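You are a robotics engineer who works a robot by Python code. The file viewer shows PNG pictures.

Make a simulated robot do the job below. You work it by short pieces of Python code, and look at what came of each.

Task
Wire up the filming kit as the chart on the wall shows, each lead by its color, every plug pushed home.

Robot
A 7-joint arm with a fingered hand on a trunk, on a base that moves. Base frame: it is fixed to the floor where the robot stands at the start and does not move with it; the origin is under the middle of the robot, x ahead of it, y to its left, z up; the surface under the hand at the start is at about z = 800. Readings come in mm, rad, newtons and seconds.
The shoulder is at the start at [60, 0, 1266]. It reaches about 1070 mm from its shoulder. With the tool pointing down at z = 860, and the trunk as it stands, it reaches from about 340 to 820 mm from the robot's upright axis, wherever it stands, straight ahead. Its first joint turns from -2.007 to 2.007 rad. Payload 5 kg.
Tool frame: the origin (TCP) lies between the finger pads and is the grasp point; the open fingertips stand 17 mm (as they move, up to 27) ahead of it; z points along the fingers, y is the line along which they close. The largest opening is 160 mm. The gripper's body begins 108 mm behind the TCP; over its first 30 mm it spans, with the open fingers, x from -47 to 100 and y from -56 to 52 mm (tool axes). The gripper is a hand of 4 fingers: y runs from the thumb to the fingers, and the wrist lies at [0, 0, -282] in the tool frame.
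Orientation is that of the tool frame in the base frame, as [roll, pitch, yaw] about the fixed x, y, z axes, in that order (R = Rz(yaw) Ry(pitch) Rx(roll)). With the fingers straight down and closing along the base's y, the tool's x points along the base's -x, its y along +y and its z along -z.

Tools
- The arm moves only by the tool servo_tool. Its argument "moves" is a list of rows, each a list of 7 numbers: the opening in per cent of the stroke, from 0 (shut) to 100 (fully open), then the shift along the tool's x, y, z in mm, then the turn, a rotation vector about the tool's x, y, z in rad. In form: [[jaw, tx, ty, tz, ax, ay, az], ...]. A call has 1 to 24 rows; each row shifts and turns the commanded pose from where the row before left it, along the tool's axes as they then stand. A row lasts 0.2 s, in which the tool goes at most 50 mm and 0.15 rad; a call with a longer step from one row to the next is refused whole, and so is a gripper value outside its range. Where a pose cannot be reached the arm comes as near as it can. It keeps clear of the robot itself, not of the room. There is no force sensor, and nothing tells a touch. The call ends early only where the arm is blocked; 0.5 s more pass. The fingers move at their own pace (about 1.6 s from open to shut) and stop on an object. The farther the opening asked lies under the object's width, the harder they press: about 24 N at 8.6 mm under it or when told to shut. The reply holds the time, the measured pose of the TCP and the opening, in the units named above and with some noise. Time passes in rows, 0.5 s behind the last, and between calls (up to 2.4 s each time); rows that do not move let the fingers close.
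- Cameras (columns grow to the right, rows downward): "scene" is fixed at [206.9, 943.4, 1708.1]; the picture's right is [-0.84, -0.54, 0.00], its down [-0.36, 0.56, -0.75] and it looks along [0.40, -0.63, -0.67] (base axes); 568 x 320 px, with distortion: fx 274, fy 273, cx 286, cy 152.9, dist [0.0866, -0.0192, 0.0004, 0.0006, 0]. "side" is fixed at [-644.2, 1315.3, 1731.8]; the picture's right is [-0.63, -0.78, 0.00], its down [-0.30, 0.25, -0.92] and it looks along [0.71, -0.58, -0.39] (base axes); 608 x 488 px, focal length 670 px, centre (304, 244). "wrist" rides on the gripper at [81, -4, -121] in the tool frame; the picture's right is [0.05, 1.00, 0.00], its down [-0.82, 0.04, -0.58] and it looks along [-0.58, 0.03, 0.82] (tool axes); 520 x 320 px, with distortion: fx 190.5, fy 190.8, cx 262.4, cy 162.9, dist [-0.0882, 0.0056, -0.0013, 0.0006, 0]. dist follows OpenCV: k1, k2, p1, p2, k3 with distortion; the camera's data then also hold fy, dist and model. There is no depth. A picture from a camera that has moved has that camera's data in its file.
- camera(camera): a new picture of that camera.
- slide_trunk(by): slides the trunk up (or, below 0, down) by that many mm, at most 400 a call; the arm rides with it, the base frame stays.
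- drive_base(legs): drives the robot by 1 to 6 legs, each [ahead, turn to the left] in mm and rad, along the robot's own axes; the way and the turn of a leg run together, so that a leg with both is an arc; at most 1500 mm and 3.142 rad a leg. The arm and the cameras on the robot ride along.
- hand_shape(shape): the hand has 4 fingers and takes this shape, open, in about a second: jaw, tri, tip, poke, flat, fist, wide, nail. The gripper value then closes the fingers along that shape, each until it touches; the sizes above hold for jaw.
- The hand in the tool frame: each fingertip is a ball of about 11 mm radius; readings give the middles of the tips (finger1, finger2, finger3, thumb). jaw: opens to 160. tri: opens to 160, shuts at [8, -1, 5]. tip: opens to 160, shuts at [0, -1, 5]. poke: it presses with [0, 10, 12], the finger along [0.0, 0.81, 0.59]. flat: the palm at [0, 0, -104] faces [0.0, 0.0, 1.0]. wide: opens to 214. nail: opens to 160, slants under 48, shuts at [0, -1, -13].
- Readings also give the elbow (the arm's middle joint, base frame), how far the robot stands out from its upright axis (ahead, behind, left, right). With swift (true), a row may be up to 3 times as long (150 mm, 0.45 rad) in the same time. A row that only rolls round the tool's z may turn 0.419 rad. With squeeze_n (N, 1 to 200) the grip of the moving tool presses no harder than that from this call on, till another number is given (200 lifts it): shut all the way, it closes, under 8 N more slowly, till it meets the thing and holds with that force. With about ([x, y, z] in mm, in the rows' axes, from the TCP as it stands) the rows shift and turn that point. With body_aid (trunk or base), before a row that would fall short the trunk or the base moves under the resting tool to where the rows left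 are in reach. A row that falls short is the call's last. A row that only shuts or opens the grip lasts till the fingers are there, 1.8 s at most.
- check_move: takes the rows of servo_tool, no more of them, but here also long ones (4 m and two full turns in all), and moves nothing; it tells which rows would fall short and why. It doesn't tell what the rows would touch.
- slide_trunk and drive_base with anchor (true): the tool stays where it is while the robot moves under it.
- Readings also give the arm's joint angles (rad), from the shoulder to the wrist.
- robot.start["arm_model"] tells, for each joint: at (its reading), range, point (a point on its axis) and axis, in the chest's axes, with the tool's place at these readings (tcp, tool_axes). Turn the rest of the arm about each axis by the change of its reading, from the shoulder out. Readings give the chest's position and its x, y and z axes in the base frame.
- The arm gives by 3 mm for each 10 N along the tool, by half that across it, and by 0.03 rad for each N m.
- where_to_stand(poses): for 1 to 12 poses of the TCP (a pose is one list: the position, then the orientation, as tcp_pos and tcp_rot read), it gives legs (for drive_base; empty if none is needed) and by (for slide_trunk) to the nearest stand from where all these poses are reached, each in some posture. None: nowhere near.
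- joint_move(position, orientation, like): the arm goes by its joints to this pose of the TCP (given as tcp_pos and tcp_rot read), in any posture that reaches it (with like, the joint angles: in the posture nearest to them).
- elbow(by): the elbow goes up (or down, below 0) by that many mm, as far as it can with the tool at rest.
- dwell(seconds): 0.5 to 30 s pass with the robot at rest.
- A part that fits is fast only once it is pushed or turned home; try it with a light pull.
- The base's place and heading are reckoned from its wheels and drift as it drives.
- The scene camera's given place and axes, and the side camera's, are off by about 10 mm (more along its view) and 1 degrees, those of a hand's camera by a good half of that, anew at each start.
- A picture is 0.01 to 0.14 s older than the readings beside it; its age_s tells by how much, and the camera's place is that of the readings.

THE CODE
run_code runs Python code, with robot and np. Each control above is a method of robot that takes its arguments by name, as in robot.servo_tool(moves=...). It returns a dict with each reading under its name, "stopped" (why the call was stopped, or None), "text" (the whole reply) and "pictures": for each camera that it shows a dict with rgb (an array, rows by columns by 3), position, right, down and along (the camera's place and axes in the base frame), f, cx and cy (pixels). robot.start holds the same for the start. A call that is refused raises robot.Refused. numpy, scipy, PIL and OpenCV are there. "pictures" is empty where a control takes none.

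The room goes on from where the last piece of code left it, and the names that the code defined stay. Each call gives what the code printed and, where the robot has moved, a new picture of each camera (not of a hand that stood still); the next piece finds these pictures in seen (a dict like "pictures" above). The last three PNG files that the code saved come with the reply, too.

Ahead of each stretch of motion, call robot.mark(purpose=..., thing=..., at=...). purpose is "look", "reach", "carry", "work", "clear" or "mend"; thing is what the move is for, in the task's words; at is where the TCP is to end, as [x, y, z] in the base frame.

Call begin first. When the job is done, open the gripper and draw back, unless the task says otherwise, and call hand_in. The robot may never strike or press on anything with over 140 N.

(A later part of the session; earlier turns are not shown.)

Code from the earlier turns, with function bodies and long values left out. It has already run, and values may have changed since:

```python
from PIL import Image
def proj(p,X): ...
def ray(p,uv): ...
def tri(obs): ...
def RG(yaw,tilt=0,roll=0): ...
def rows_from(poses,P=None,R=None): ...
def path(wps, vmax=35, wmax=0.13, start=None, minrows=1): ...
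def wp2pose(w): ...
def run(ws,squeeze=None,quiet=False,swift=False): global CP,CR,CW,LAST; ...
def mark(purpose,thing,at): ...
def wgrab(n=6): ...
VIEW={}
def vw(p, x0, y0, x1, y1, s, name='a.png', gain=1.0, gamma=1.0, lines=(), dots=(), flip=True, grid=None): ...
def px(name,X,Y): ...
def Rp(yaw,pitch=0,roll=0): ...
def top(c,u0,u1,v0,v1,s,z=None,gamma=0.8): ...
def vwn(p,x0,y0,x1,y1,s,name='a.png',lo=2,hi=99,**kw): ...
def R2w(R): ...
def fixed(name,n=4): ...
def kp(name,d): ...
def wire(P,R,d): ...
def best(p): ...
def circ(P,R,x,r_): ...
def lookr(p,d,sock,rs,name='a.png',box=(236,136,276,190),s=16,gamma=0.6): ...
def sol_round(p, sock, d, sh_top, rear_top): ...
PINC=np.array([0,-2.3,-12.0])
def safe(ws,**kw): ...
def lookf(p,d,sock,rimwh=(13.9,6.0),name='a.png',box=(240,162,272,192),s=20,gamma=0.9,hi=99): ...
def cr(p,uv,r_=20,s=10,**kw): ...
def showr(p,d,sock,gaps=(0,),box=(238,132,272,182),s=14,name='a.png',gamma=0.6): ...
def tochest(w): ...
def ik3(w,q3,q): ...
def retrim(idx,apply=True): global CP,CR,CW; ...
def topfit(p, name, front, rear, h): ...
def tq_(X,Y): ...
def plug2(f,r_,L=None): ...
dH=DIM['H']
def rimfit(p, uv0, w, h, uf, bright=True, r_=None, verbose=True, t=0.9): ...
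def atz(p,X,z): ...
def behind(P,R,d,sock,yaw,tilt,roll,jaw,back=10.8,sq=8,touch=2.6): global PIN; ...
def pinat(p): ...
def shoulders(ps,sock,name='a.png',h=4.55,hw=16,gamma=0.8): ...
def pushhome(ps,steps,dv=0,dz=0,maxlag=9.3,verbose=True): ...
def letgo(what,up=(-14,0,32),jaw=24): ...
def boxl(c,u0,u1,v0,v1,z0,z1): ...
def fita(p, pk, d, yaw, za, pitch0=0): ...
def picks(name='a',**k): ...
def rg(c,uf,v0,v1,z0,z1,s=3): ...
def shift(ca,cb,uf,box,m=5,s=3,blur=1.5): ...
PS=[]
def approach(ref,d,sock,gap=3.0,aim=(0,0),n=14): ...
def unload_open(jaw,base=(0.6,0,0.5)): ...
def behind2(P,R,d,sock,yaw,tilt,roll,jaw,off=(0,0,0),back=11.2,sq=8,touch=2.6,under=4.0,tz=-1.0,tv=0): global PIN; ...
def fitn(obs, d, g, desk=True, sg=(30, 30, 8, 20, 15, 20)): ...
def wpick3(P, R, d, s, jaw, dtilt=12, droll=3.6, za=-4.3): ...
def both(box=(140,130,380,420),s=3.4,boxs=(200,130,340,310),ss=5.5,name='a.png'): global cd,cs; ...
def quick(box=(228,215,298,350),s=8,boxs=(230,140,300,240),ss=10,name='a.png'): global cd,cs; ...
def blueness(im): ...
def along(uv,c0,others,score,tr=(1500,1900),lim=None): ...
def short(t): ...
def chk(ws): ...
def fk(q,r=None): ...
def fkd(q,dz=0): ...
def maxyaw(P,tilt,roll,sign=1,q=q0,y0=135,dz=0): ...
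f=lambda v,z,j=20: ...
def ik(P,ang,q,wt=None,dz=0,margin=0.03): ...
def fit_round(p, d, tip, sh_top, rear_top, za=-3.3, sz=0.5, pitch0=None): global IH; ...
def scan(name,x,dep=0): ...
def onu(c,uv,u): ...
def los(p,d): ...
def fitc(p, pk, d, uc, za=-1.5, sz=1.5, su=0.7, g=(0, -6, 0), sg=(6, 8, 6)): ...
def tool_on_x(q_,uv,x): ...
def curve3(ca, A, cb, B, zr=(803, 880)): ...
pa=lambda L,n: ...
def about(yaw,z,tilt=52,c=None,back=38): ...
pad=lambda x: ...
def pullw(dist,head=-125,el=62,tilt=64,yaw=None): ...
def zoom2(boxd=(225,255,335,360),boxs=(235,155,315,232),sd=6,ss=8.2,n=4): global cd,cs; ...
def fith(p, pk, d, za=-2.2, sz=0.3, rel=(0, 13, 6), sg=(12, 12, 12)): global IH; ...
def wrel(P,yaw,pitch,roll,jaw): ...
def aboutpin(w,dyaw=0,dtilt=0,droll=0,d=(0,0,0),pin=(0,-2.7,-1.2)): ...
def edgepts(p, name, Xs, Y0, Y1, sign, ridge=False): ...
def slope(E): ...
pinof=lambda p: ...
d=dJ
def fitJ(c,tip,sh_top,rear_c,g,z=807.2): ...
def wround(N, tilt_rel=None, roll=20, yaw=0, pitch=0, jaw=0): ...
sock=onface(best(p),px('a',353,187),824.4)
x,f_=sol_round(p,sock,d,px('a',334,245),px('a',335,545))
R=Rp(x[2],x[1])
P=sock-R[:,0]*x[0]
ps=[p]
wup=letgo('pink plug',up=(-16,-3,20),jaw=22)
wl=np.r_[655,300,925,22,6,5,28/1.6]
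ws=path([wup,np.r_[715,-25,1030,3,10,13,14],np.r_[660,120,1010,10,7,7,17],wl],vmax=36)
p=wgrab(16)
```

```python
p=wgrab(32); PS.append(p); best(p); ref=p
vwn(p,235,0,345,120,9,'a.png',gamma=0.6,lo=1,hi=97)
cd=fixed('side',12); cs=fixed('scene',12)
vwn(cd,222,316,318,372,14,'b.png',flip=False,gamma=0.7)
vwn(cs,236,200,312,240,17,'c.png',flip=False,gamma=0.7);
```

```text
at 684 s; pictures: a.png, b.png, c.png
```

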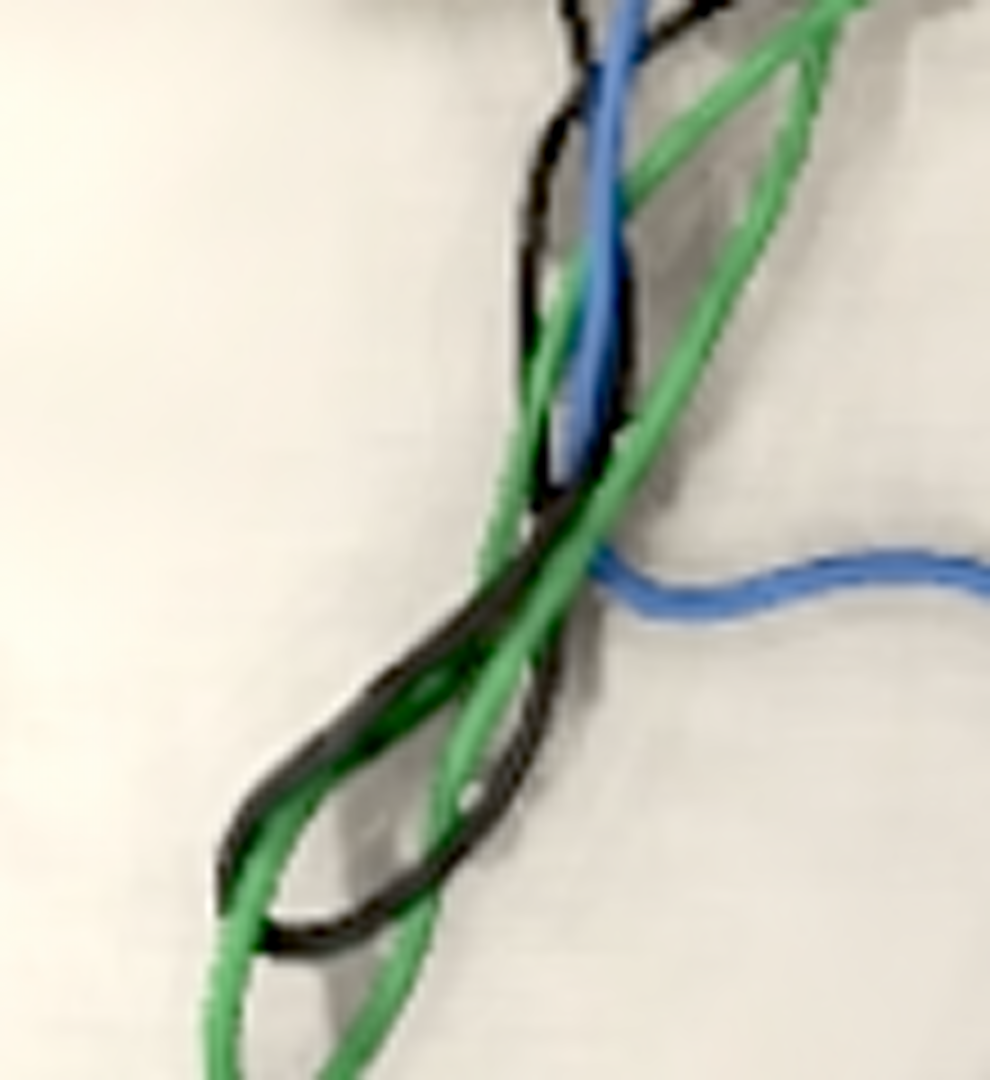

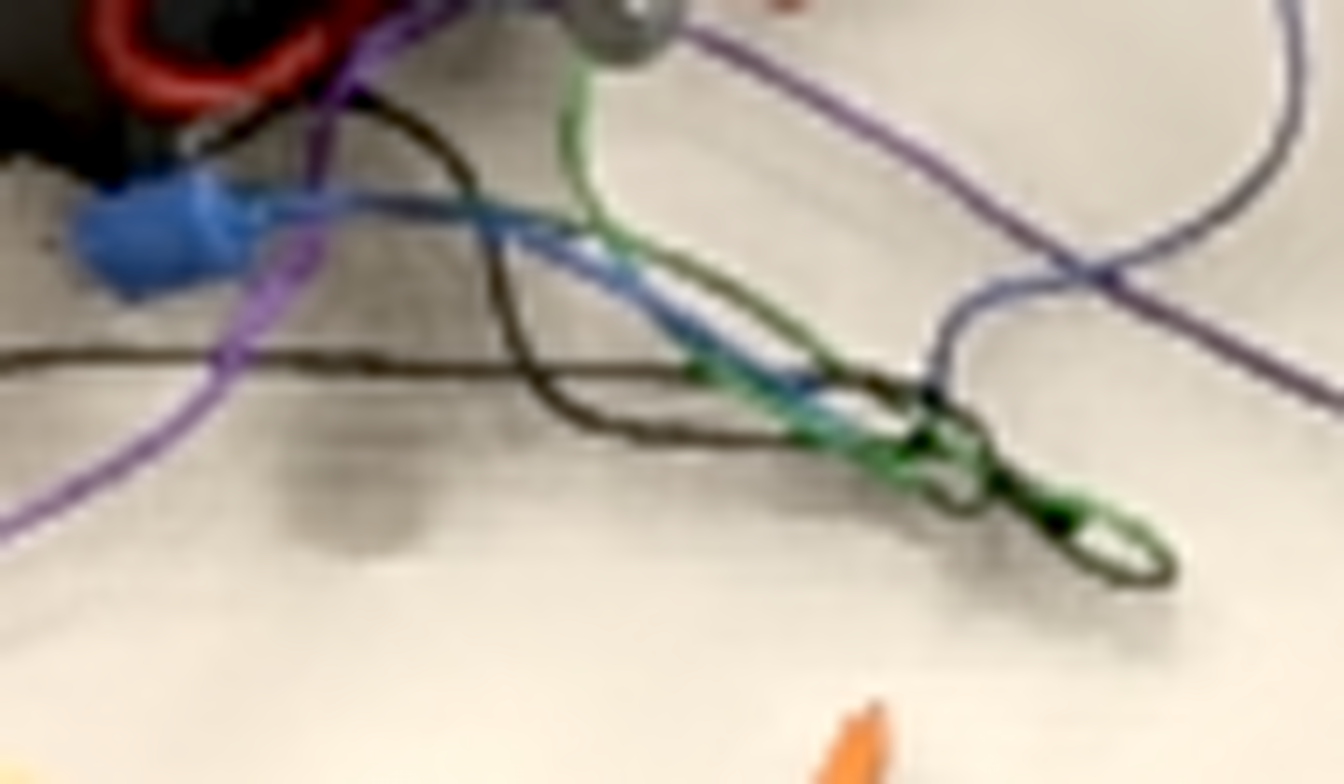

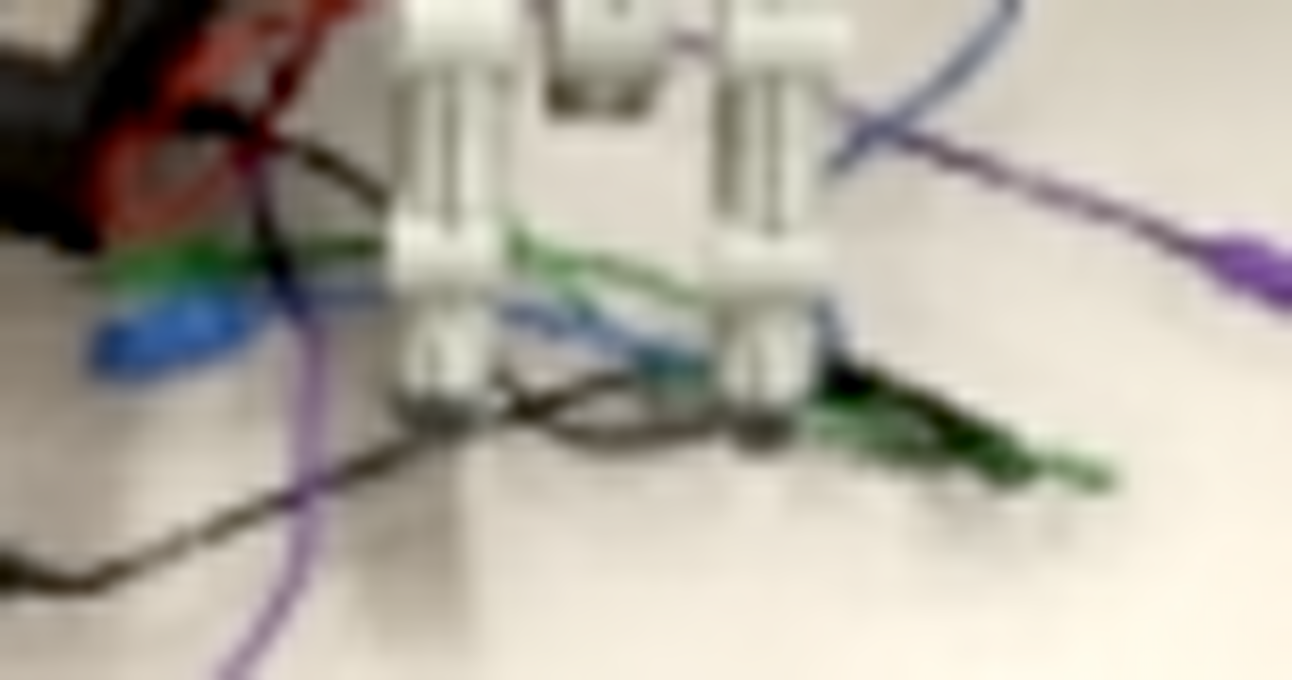

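```python
import inspect
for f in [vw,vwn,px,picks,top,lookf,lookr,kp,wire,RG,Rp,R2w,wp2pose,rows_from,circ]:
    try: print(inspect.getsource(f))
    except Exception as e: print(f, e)
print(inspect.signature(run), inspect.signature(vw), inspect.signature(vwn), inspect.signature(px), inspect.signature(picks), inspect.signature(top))
cd=fixed('side',6); cs=fixed('scene',6)
_=vw(p,0,0,520,320,3,'a.png')
_=vw(cd,150,180,400,420,5,'b.png',flip=False,gamma=0.7)
_=vw(cs,200,100,380,260,7,'c.png',flip=False,gamma=0.7)
```

```text
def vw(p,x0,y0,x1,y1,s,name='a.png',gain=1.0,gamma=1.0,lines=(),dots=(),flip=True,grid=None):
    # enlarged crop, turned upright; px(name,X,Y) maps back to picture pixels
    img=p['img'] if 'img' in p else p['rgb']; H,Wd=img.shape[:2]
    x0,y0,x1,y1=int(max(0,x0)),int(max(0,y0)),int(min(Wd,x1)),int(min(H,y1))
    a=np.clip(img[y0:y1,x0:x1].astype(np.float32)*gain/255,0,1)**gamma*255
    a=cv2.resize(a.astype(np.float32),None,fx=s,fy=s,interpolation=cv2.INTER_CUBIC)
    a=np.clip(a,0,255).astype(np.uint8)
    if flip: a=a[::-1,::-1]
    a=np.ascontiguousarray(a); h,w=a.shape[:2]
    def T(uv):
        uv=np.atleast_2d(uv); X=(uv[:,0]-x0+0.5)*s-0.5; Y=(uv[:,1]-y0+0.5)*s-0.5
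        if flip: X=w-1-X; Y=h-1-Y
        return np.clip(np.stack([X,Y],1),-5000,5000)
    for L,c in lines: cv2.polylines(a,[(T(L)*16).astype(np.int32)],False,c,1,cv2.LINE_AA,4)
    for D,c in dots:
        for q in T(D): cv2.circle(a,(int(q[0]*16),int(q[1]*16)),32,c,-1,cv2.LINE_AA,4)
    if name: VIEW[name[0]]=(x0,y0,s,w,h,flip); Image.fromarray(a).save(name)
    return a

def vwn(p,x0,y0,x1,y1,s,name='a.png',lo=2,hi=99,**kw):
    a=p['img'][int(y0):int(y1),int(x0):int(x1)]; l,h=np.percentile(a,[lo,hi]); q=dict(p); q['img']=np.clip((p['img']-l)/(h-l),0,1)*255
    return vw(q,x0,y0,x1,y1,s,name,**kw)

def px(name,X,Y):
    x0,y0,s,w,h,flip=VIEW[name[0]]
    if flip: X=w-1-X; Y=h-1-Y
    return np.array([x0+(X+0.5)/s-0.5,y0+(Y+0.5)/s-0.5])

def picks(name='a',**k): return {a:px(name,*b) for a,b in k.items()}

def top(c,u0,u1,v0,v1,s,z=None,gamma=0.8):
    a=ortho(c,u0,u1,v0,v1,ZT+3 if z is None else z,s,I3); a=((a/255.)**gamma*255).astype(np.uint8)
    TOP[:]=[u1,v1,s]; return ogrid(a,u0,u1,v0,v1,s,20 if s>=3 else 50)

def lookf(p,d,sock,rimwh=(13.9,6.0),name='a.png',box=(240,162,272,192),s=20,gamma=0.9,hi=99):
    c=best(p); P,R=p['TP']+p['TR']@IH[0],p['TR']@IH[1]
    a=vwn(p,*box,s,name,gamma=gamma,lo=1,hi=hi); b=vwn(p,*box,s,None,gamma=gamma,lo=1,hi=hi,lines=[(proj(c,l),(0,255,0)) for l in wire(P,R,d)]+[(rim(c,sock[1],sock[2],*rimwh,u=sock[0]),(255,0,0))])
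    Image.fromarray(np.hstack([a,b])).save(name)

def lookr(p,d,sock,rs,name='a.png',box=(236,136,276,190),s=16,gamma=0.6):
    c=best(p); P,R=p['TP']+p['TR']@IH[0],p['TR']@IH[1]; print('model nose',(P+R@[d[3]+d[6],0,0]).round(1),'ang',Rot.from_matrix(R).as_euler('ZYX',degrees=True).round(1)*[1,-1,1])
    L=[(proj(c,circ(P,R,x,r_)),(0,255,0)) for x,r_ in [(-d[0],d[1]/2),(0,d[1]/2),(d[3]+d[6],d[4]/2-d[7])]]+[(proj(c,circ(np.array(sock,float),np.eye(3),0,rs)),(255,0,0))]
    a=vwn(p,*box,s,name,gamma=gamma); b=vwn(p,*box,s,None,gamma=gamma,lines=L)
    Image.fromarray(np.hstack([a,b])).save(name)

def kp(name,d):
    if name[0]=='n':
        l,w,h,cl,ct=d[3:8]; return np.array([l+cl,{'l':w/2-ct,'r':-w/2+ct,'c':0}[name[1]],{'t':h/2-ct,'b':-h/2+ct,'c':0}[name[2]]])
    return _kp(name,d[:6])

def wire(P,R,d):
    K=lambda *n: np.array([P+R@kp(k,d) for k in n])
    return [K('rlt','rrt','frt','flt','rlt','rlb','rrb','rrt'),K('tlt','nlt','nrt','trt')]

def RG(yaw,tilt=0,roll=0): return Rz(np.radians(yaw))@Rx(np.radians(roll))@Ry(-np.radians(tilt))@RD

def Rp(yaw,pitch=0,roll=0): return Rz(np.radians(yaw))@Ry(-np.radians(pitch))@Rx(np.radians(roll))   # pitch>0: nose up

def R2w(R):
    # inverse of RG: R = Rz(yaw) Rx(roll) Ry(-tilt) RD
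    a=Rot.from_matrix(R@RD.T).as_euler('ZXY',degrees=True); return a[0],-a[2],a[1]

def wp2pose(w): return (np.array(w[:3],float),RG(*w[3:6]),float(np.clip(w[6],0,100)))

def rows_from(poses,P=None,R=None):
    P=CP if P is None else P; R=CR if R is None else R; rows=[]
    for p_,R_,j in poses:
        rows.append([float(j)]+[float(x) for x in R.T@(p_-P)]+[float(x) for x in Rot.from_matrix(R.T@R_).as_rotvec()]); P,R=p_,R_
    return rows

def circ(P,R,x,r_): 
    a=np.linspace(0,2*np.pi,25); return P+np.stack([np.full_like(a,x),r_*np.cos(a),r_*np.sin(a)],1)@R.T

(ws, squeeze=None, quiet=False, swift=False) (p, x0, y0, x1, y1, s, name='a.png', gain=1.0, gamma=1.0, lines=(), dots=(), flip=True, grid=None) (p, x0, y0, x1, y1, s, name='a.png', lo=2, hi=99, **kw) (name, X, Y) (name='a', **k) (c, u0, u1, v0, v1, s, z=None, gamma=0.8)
at 684 s; pictures: a.png, b.png, c.png
```

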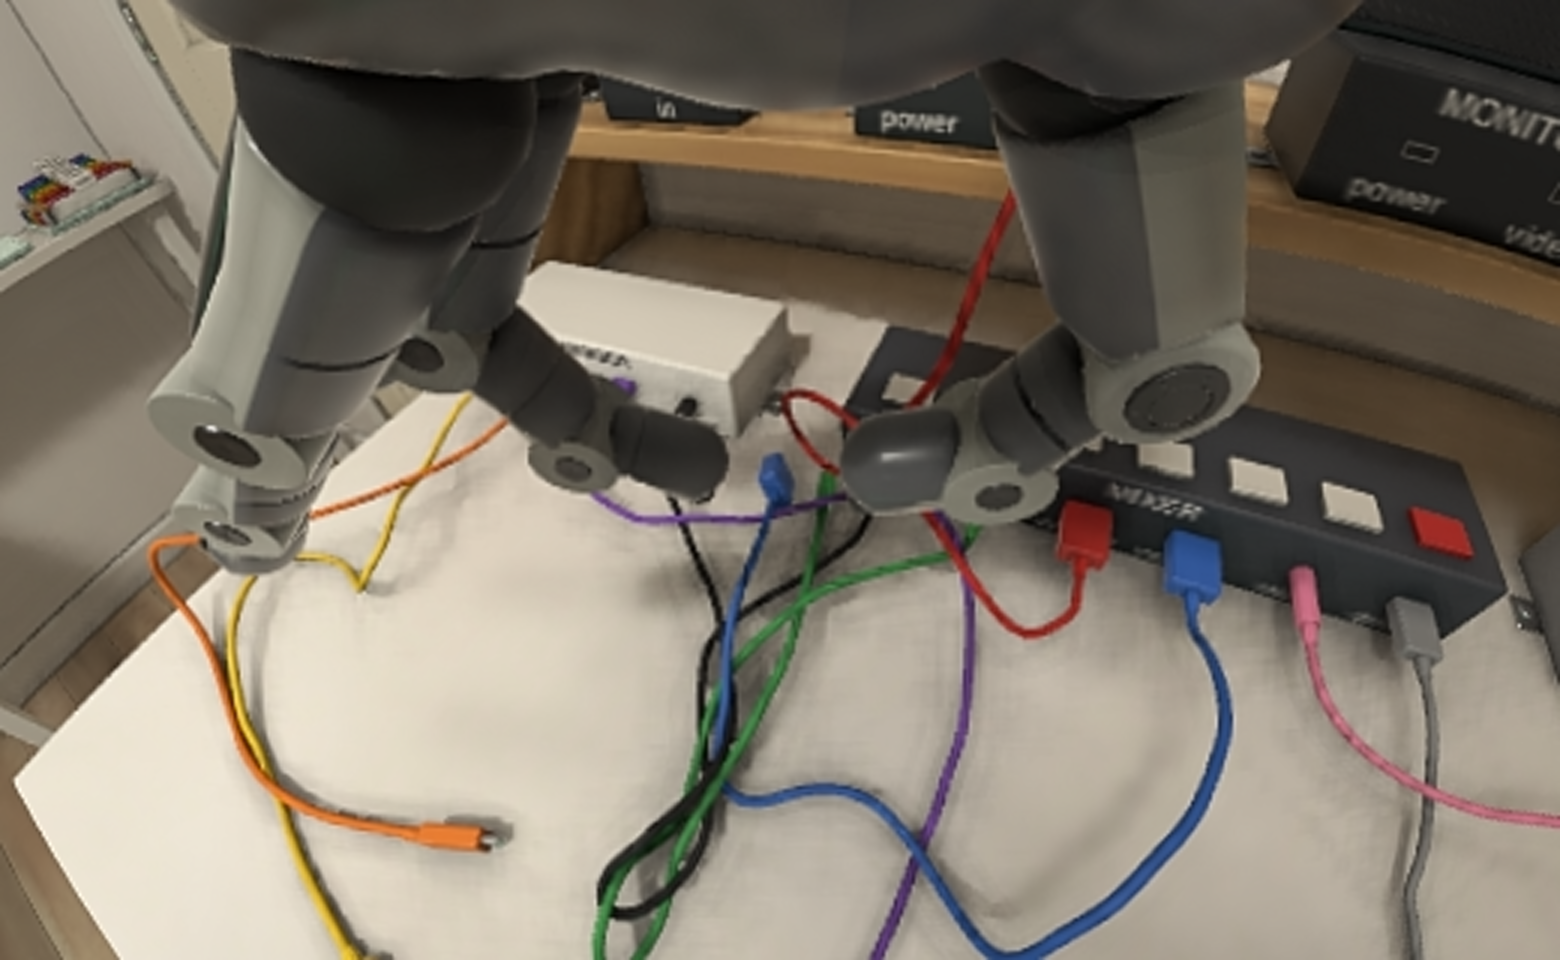

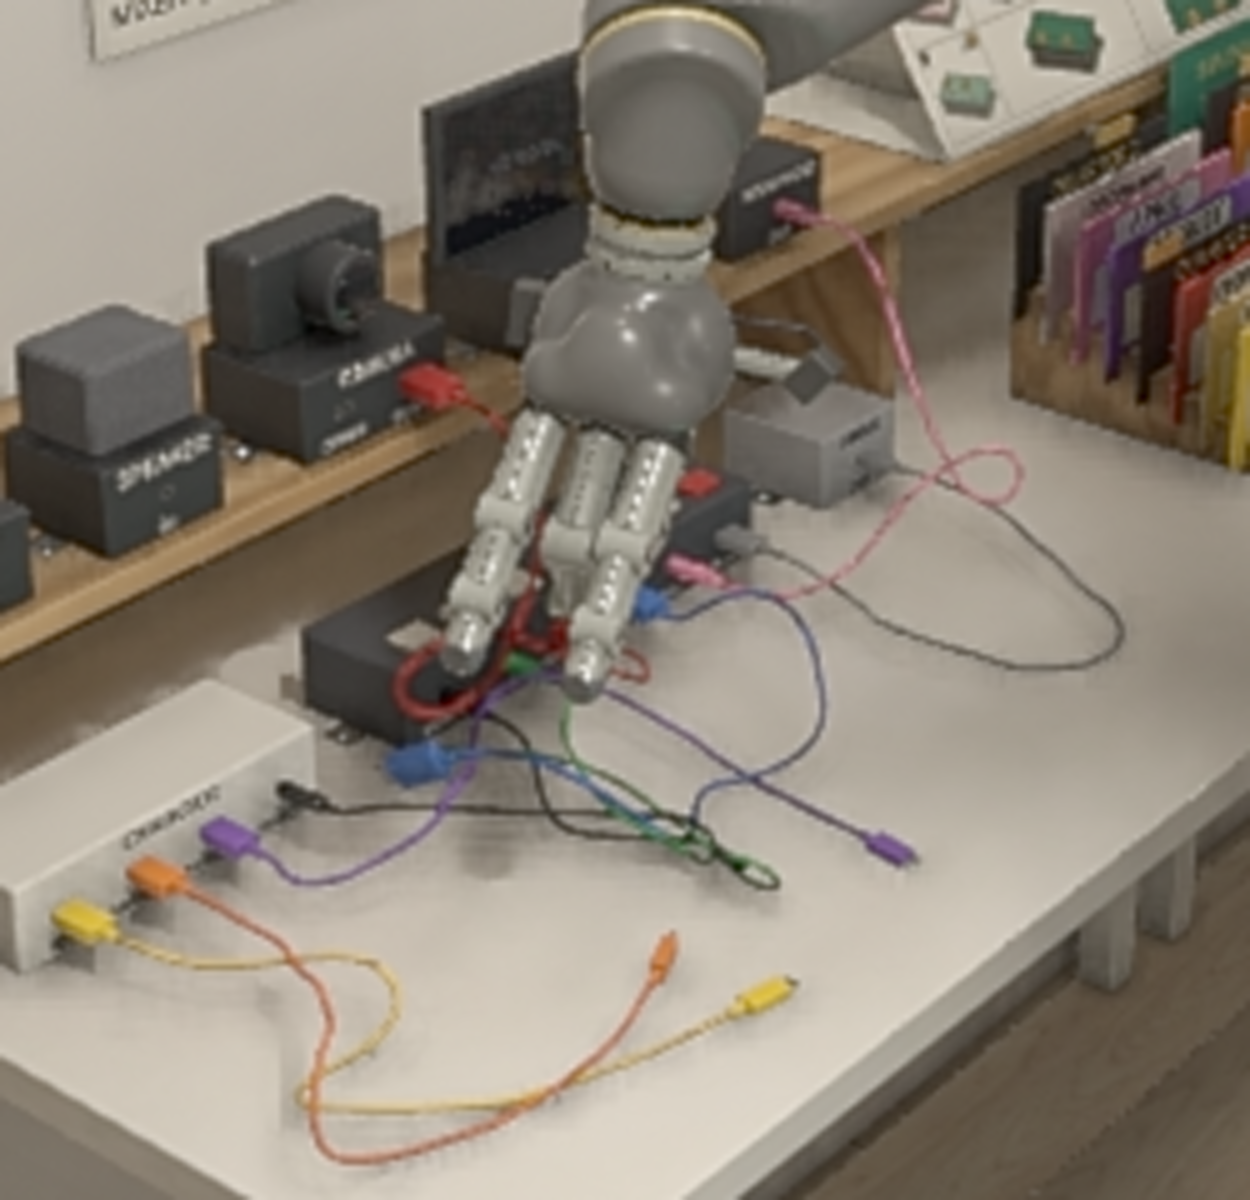

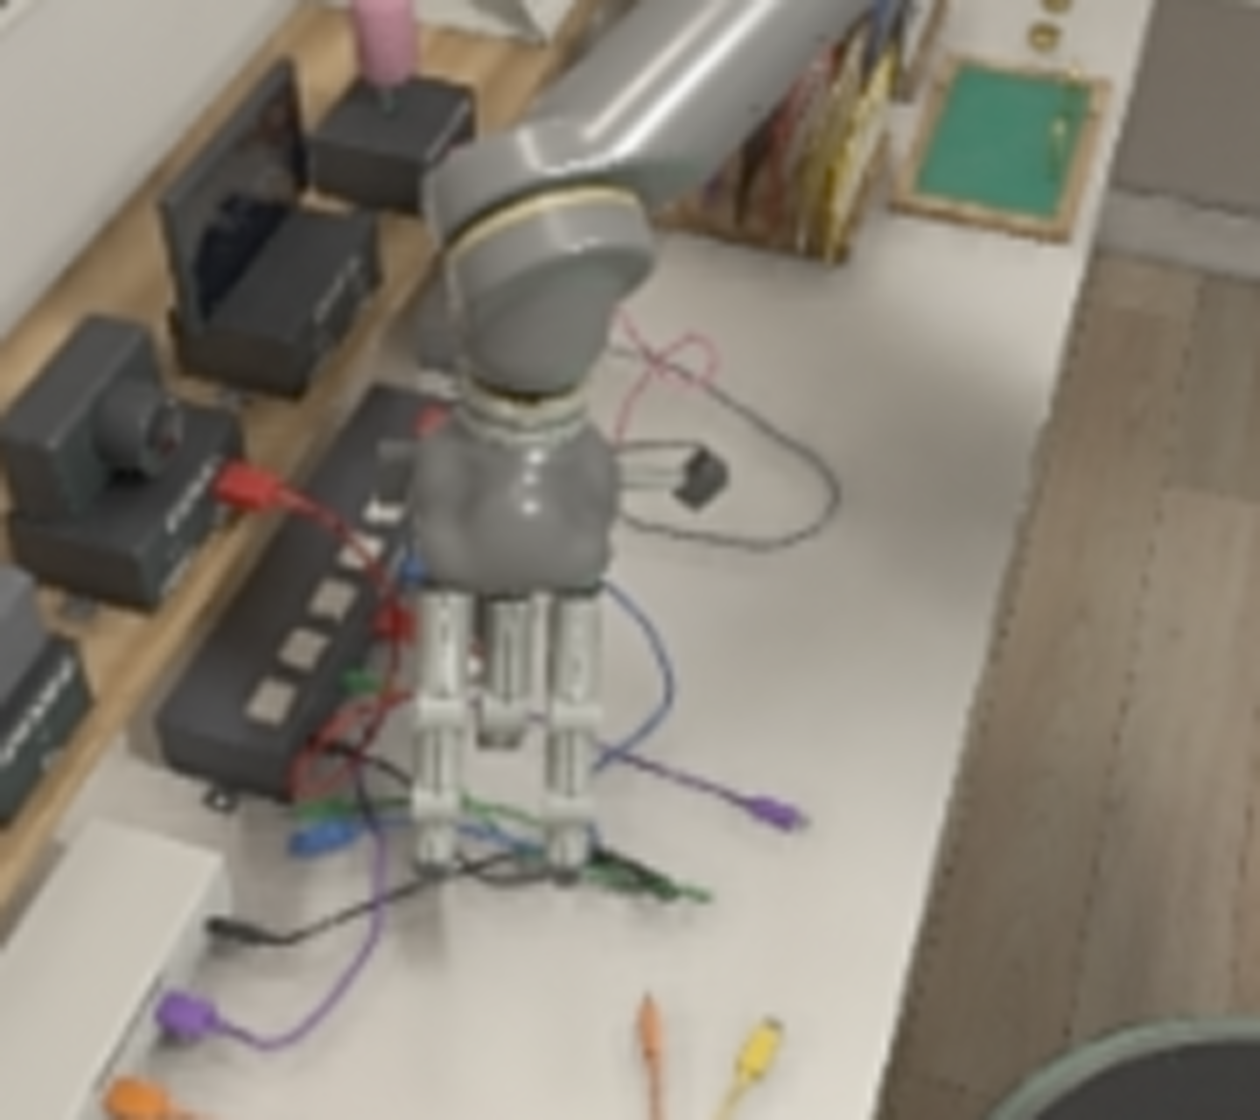

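```python
c=best(p)
_=vw(p,232,120,292,190,16,'a.png',gamma=0.8)
_=vw(p,220,0,340,130,9,'b.png',gamma=0.7)
a=top(c,500,800,130,480,4); Image.fromarray(np.array(a)).save('c.png')
```

```text
at 684 s; pictures: a.png, b.png, c.png
```

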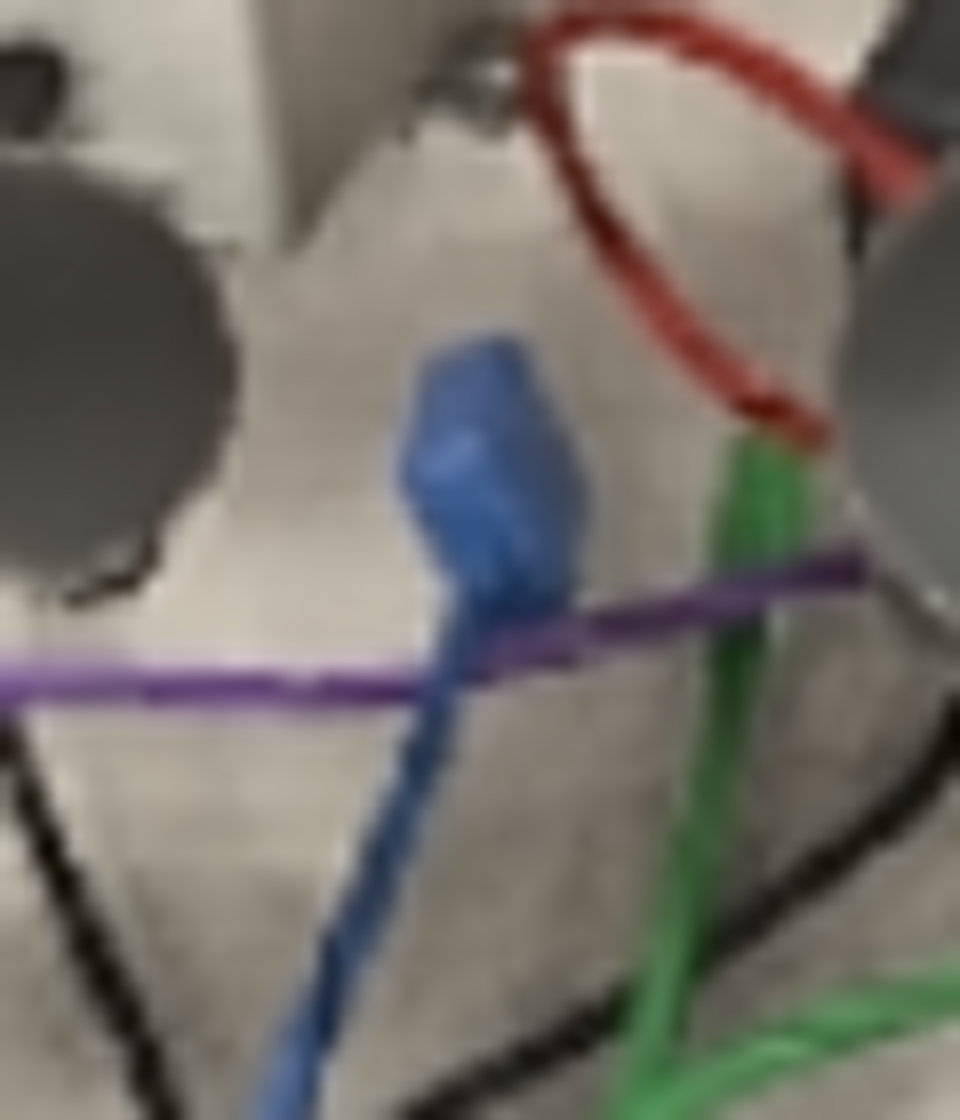

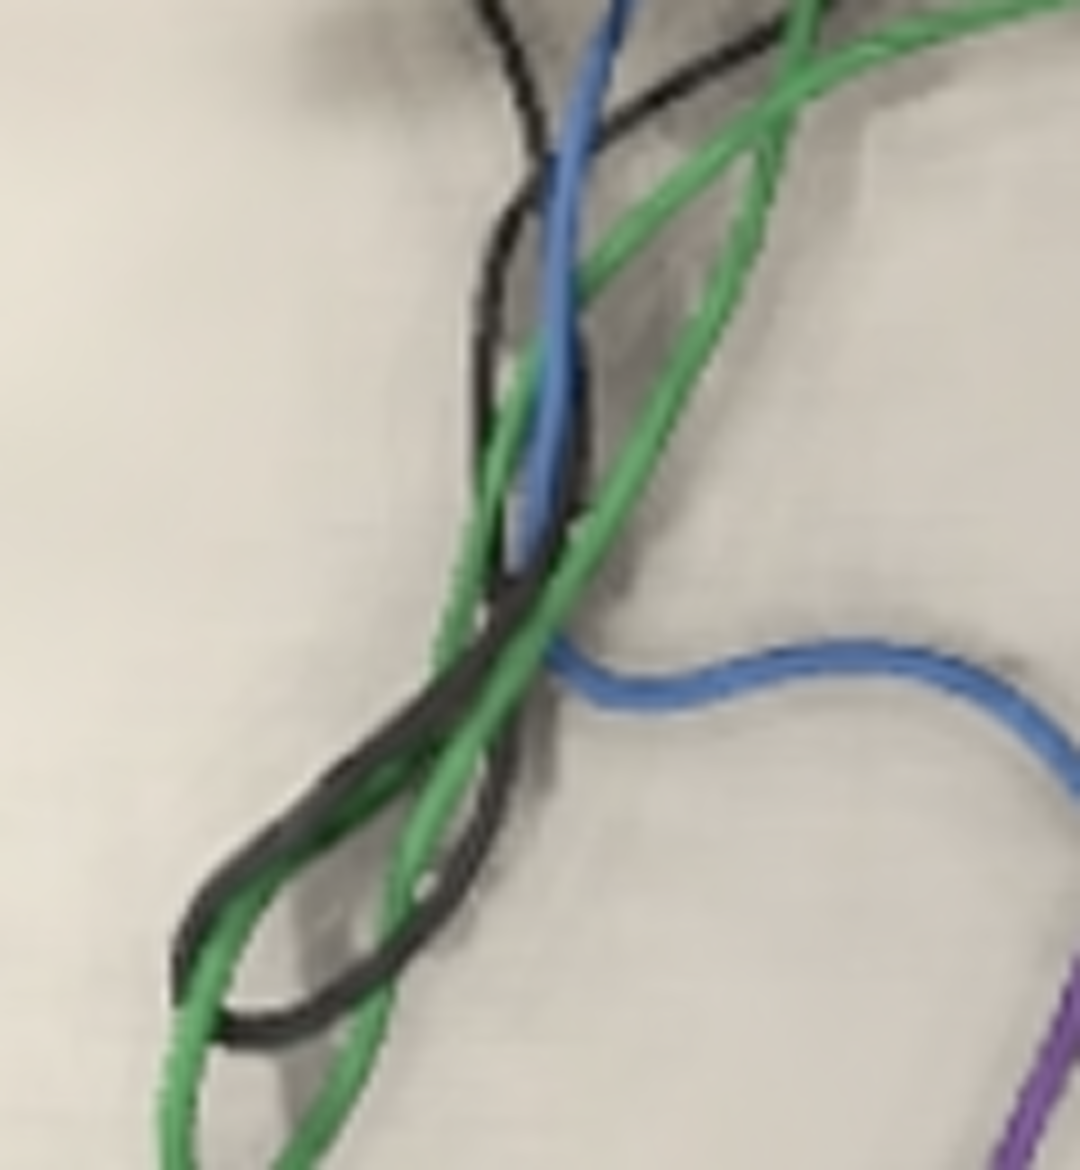

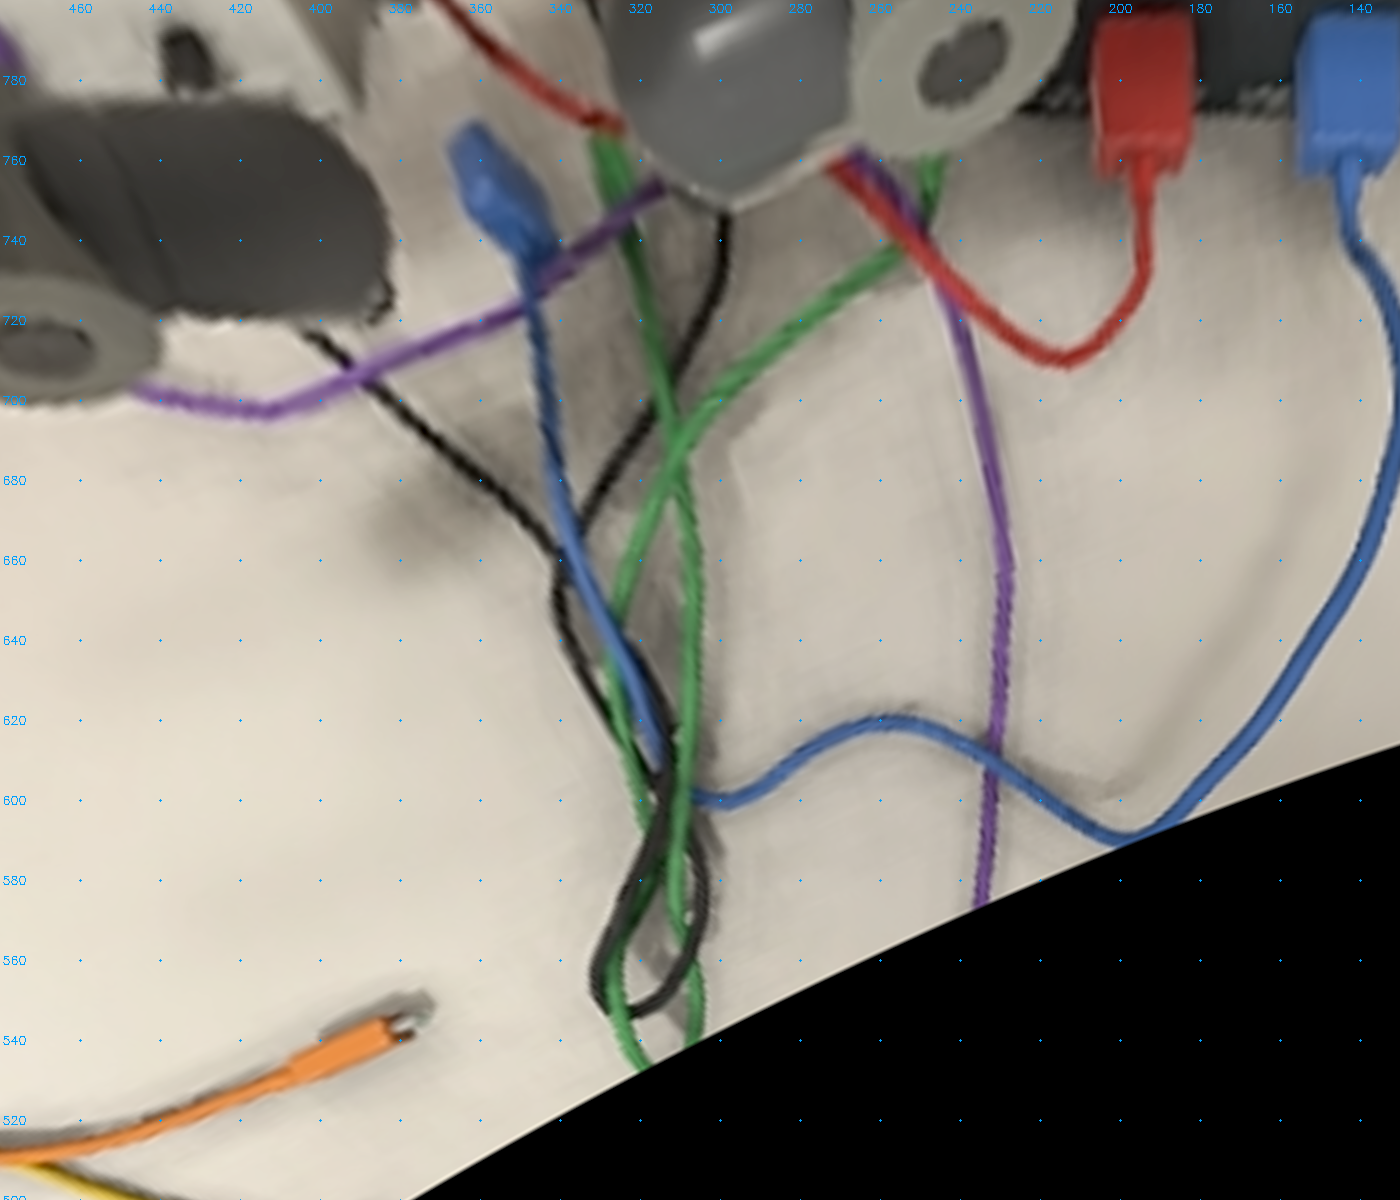

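```python
_=vw(p,232,120,292,190,16,'a.png',gamma=0.8)
pk=picks('a',rlt=(472,432),rlb=(395,462),flt=(515,332),flb=(422,362),frt=(594,490),rrt=(565,615))
P,R=fitn([(c,pk,0.4)],dH,np.array([755,352,812,28,-10,68.]))
def box(P,R,d):
    K=lambda *n: np.array([P+R@kp(k,d) for k in n])
    return [K('rlt','rrt','frt','flt','rlt','rlb','rrb','rrt'),K('flt','flb','rlb'),K('flb','frb','rrb'),K('frb','frt'),K('tlt','nlt','nrt','trt')]
cd=fixed('side',12); cs=fixed('scene',12)
a=vw(p,245,140,280,178,16,None,gamma=0.8,lines=[(proj(c,l),(0,255,0)) for l in box(P,R,dH)])
b=vw(cd,218,315,258,345,16,None,flip=False,gamma=0.7); b2=vw(cd,218,315,258,345,16,None,flip=False,gamma=0.7,lines=[(proj(cd,l),(0,255,0)) for l in box(P,R,dH)])
e=vw(cs,235,205,265,228,21,None,flip=False,gamma=0.7); e2=vw(cs,235,205,265,228,21,None,flip=False,gamma=0.7,lines=[(proj(cs,l),(0,255,0)) for l in box(P,R,dH)])
Image.fromarray(a).save('a.png'); Image.fromarray(np.hstack([b,b2])).save('b.png'); Image.fromarray(np.hstack([e,e2])).save('c.png')
```

```text
shoulder [752.4 352.6 812.2] ang [ 19.8 -26.9  65.5] rear [728.  343.8 825.4] cost 3.5
at 684 s; pictures: a.png, b.png, c.png
```

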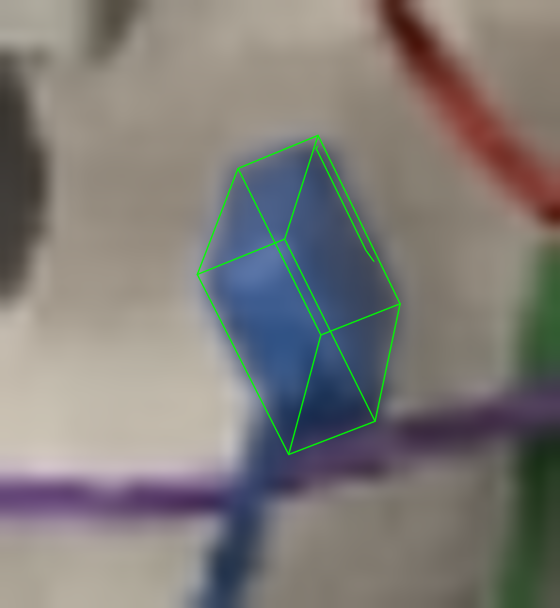

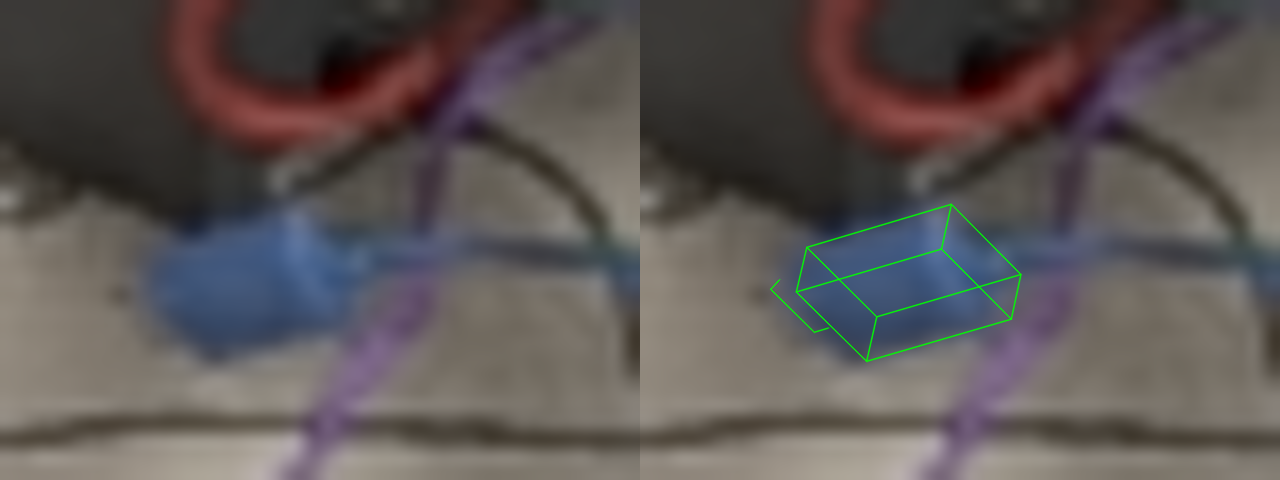

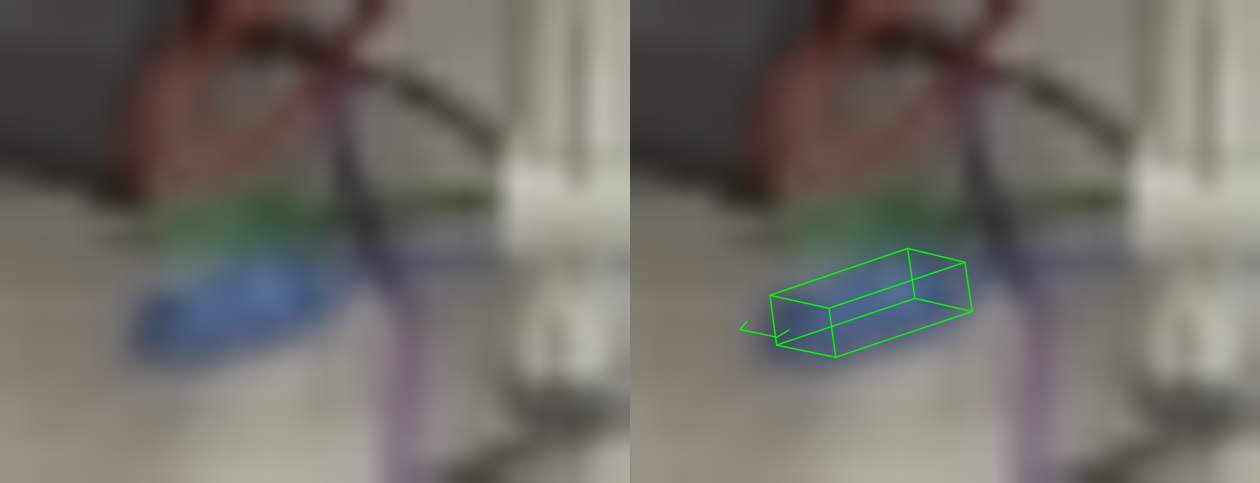

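```python
Pb,Rb=P.copy(),R.copy()
_=vw(p,0,0,520,320,3,'a.png')
def intool(p,X,Y,x):
    c=best(p); uv=px('a',X,Y); v=ray(c,uv); o=p['TR'].T@(c['position']-p['TP']); v=p['TR'].T@v; return (o+v*(x-o[0])/v[0]).round(1)
print('thumb DIP',intool(p,998,495,11),'thumb PIP',intool(p,1180,398,13),'finger DIP',intool(p,572,466,10),'f PIP',intool(p,425,355,11), p['tips'])
# purple cord in 3D from wrist + side
_=vw(p,232,120,292,190,16,'a.png',gamma=0.8)
A=[px('a',*q) for q in [(20,688),(200,690),(400,692),(500,660),(600,630),(730,598),(850,568)]]
_=vw(cd,218,300,278,360,16,'b.png',flip=False,gamma=0.7)
_=vw(cs,235,185,285,235,19,'c.png',flip=False,gamma=0.7)
import os; os.remove('a.png')
```

```text
thumb DIP [ 11.  -51.3 -19.1] thumb PIP [ 13.  -72.9 -56.6] finger DIP [ 10.   49.  -20.1] f PIP [ 11.   68.  -55.8] [[ 29.7 124.4 -15. ]
 [ -0.1  24.1 -11.4]
 [-30.1 123.4 -15.1]
 [  0.5 -26.7 -14. ]]
at 684 s; pictures: b.png, c.png
```

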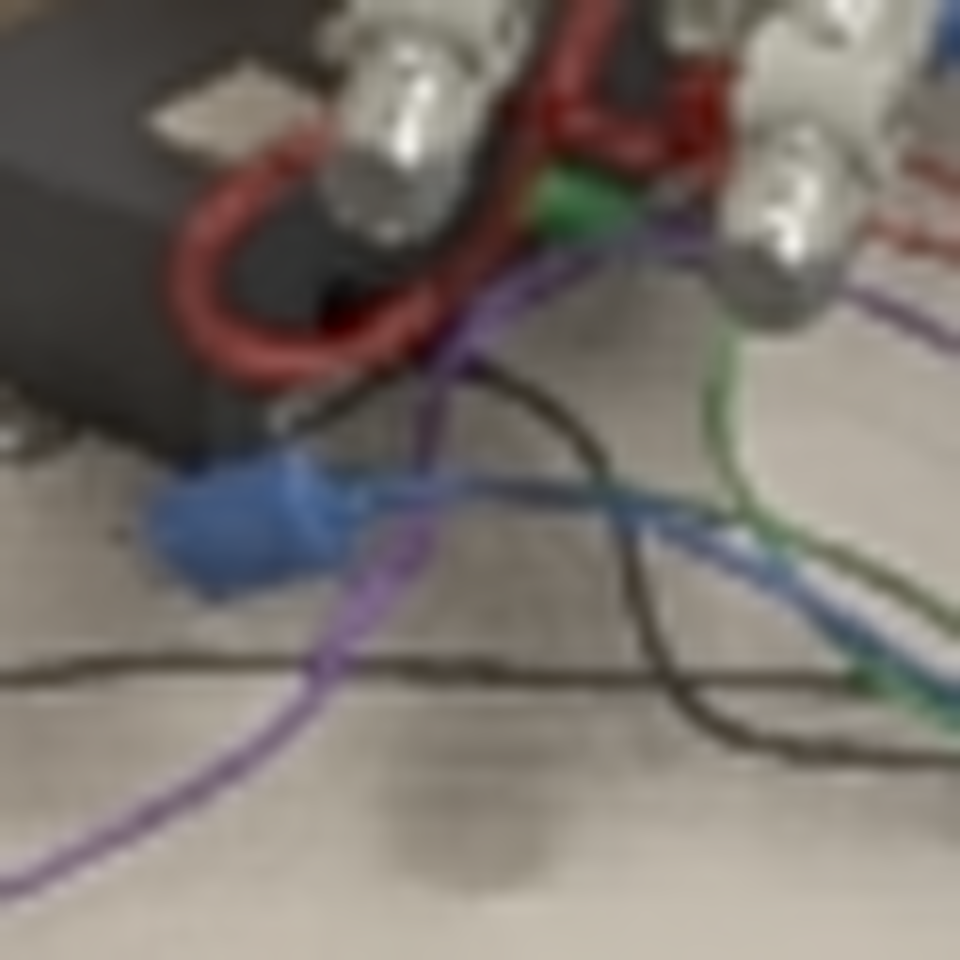

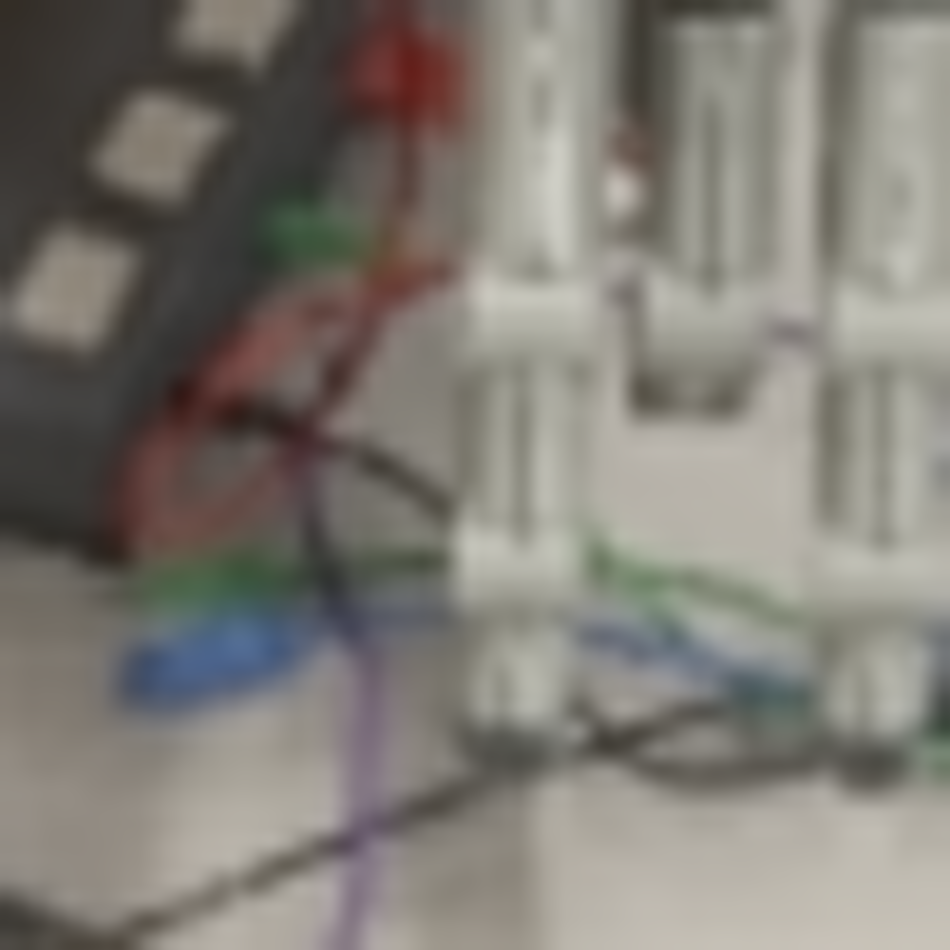

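```python
B=[px('b',*q) for q in [(0,890),(230,780),(330,670),(400,560),(430,470),(440,380),(490,310),(580,255),(700,240)]]
print(curve3(c,A,cd,B).round(1))
# purple + red + black from side/scene
Bs=[px('c',*q) for q in [(345,945),(368,820),(365,670),(320,550),(300,460),(340,390),(385,300)]]
As=[px('b',*q) for q in [(330,670),(400,560),(430,470),(440,380),(490,310),(580,255)]]
print(curve3(cd,As,cs,Bs).round(1))
Bk=[px('c',*q) for q in [(215,412),(270,420),(340,450),(440,510)]]
Ak=[px('b',*q) for q in [(470,365),(540,400),(600,470)]]
print(curve3(cd,Ak,cs,Bk).round(1))
Br=[px('c',*q) for q in [(400,190),(395,260),(340,390),(280,480),(200,540),(140,545),(135,470),(200,390),(290,310),(440,270)]]
Ar=[px('b',*q) for q in [(310,145),(220,200),(190,290),(240,360),(320,360),(430,300),(500,210),(560,90)]]
print(curve3(cd,Ar,cs,Br,zr=(803,950)).round(1))
print(tri([(cd,px('b',190,290)),(cs,px('c',135,520))]))
```

```text
[[698.9 377.9 820.8   0.1]
 [708.  364.2 816.2   0. ]
 [717.3 348.  812.8   0. ]
 [718.5 337.4 821.5   0. ]
 [722.6 328.9 825.2   0. ]
 [730.1 319.2 825.8   0. ]
 [712.4 301.7 858.2   0. ]]
[[691.5 385.6 828.    0. ]
 [703.7 356.  829.5   0. ]
 [729.4 321.  820.2   0. ]
 [739.3 307.6 827.5   0. ]
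 [736.5 298.1 837.5   0. ]
 [736.6 275.7 838.    0. ]]
[[741.4 298.  825.2   0. ]
 [716.4 308.3 832.5   0. ]
 [711.5 299.4 817.    0.4]]
[[746.2 329.5 878.8   0. ]
 [751.9 344.9 873.2   0. ]
 [749.1 355.3 862.2   0. ]
 [768.1 324.8 828.5   0. ]
 [775.8 297.9 813.5   0. ]
 [733.6 315.5 848.2   0. ]
 [726.7 305.8 863.2   0. ]
 [719.4 298.6 885.    0. ]]
(array([753.943, 349.495, 858.133]), [array([ 0.2, -0.1]), array([-0.2,  0.1])])
at 684 s; pictures: none, as the robot has not moved
```

```python
a=top(cd,420,800,150,640,2.5,gamma=0.7); b=top(cs,420,800,150,640,2.5,gamma=0.7)
Image.fromarray(np.array(a)).save('a.png'); Image.fromarray(np.array(b)).save('b.png')
_=vw(p,220,0,340,130,9,None,gamma=0.7)
VIEW['z']=(220,0,9,1080,1170,True)
A=[px('z',*q) for q in [(625,5),(595,70),(570,170),(558,300),(550,420),(535,540)]]
_=vw(cd,218,300,318,360,12,'c.png',flip=False,gamma=0.7)
B=[px('c',*q) for q in [(260,375),(320,368),(400,372),(470,385),(540,410),(600,440),(660,480),(720,520),(790,540)]]
_=vw(p,232,120,292,190,16,None,gamma=0.8); VIEW['y']=(232,120,16,960,1120,True)
A=[px('y',*q) for q in [(455,640),(425,740),(385,850),(340,960)]]+A
print(curve3(c,A,cd,B).round(1))
```

```text
[[712.8 338.5 830.8   0. ]
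 [700.4 335.3 833.    0. ]
 [687.8 332.7 835.    0. ]
 [676.2 330.9 836.2   0. ]
 [675.7 330.3 836.    0. ]
 [664.7 329.4 836.    0. ]
 [651.  326.5 833.2   0. ]
 [636.4 321.5 826.5   0. ]
 [623.8 316.9 819.2   0. ]
 [610.1 312.2 816.5   0. ]]
at 684 s; pictures: a.png, b.png, c.png
```

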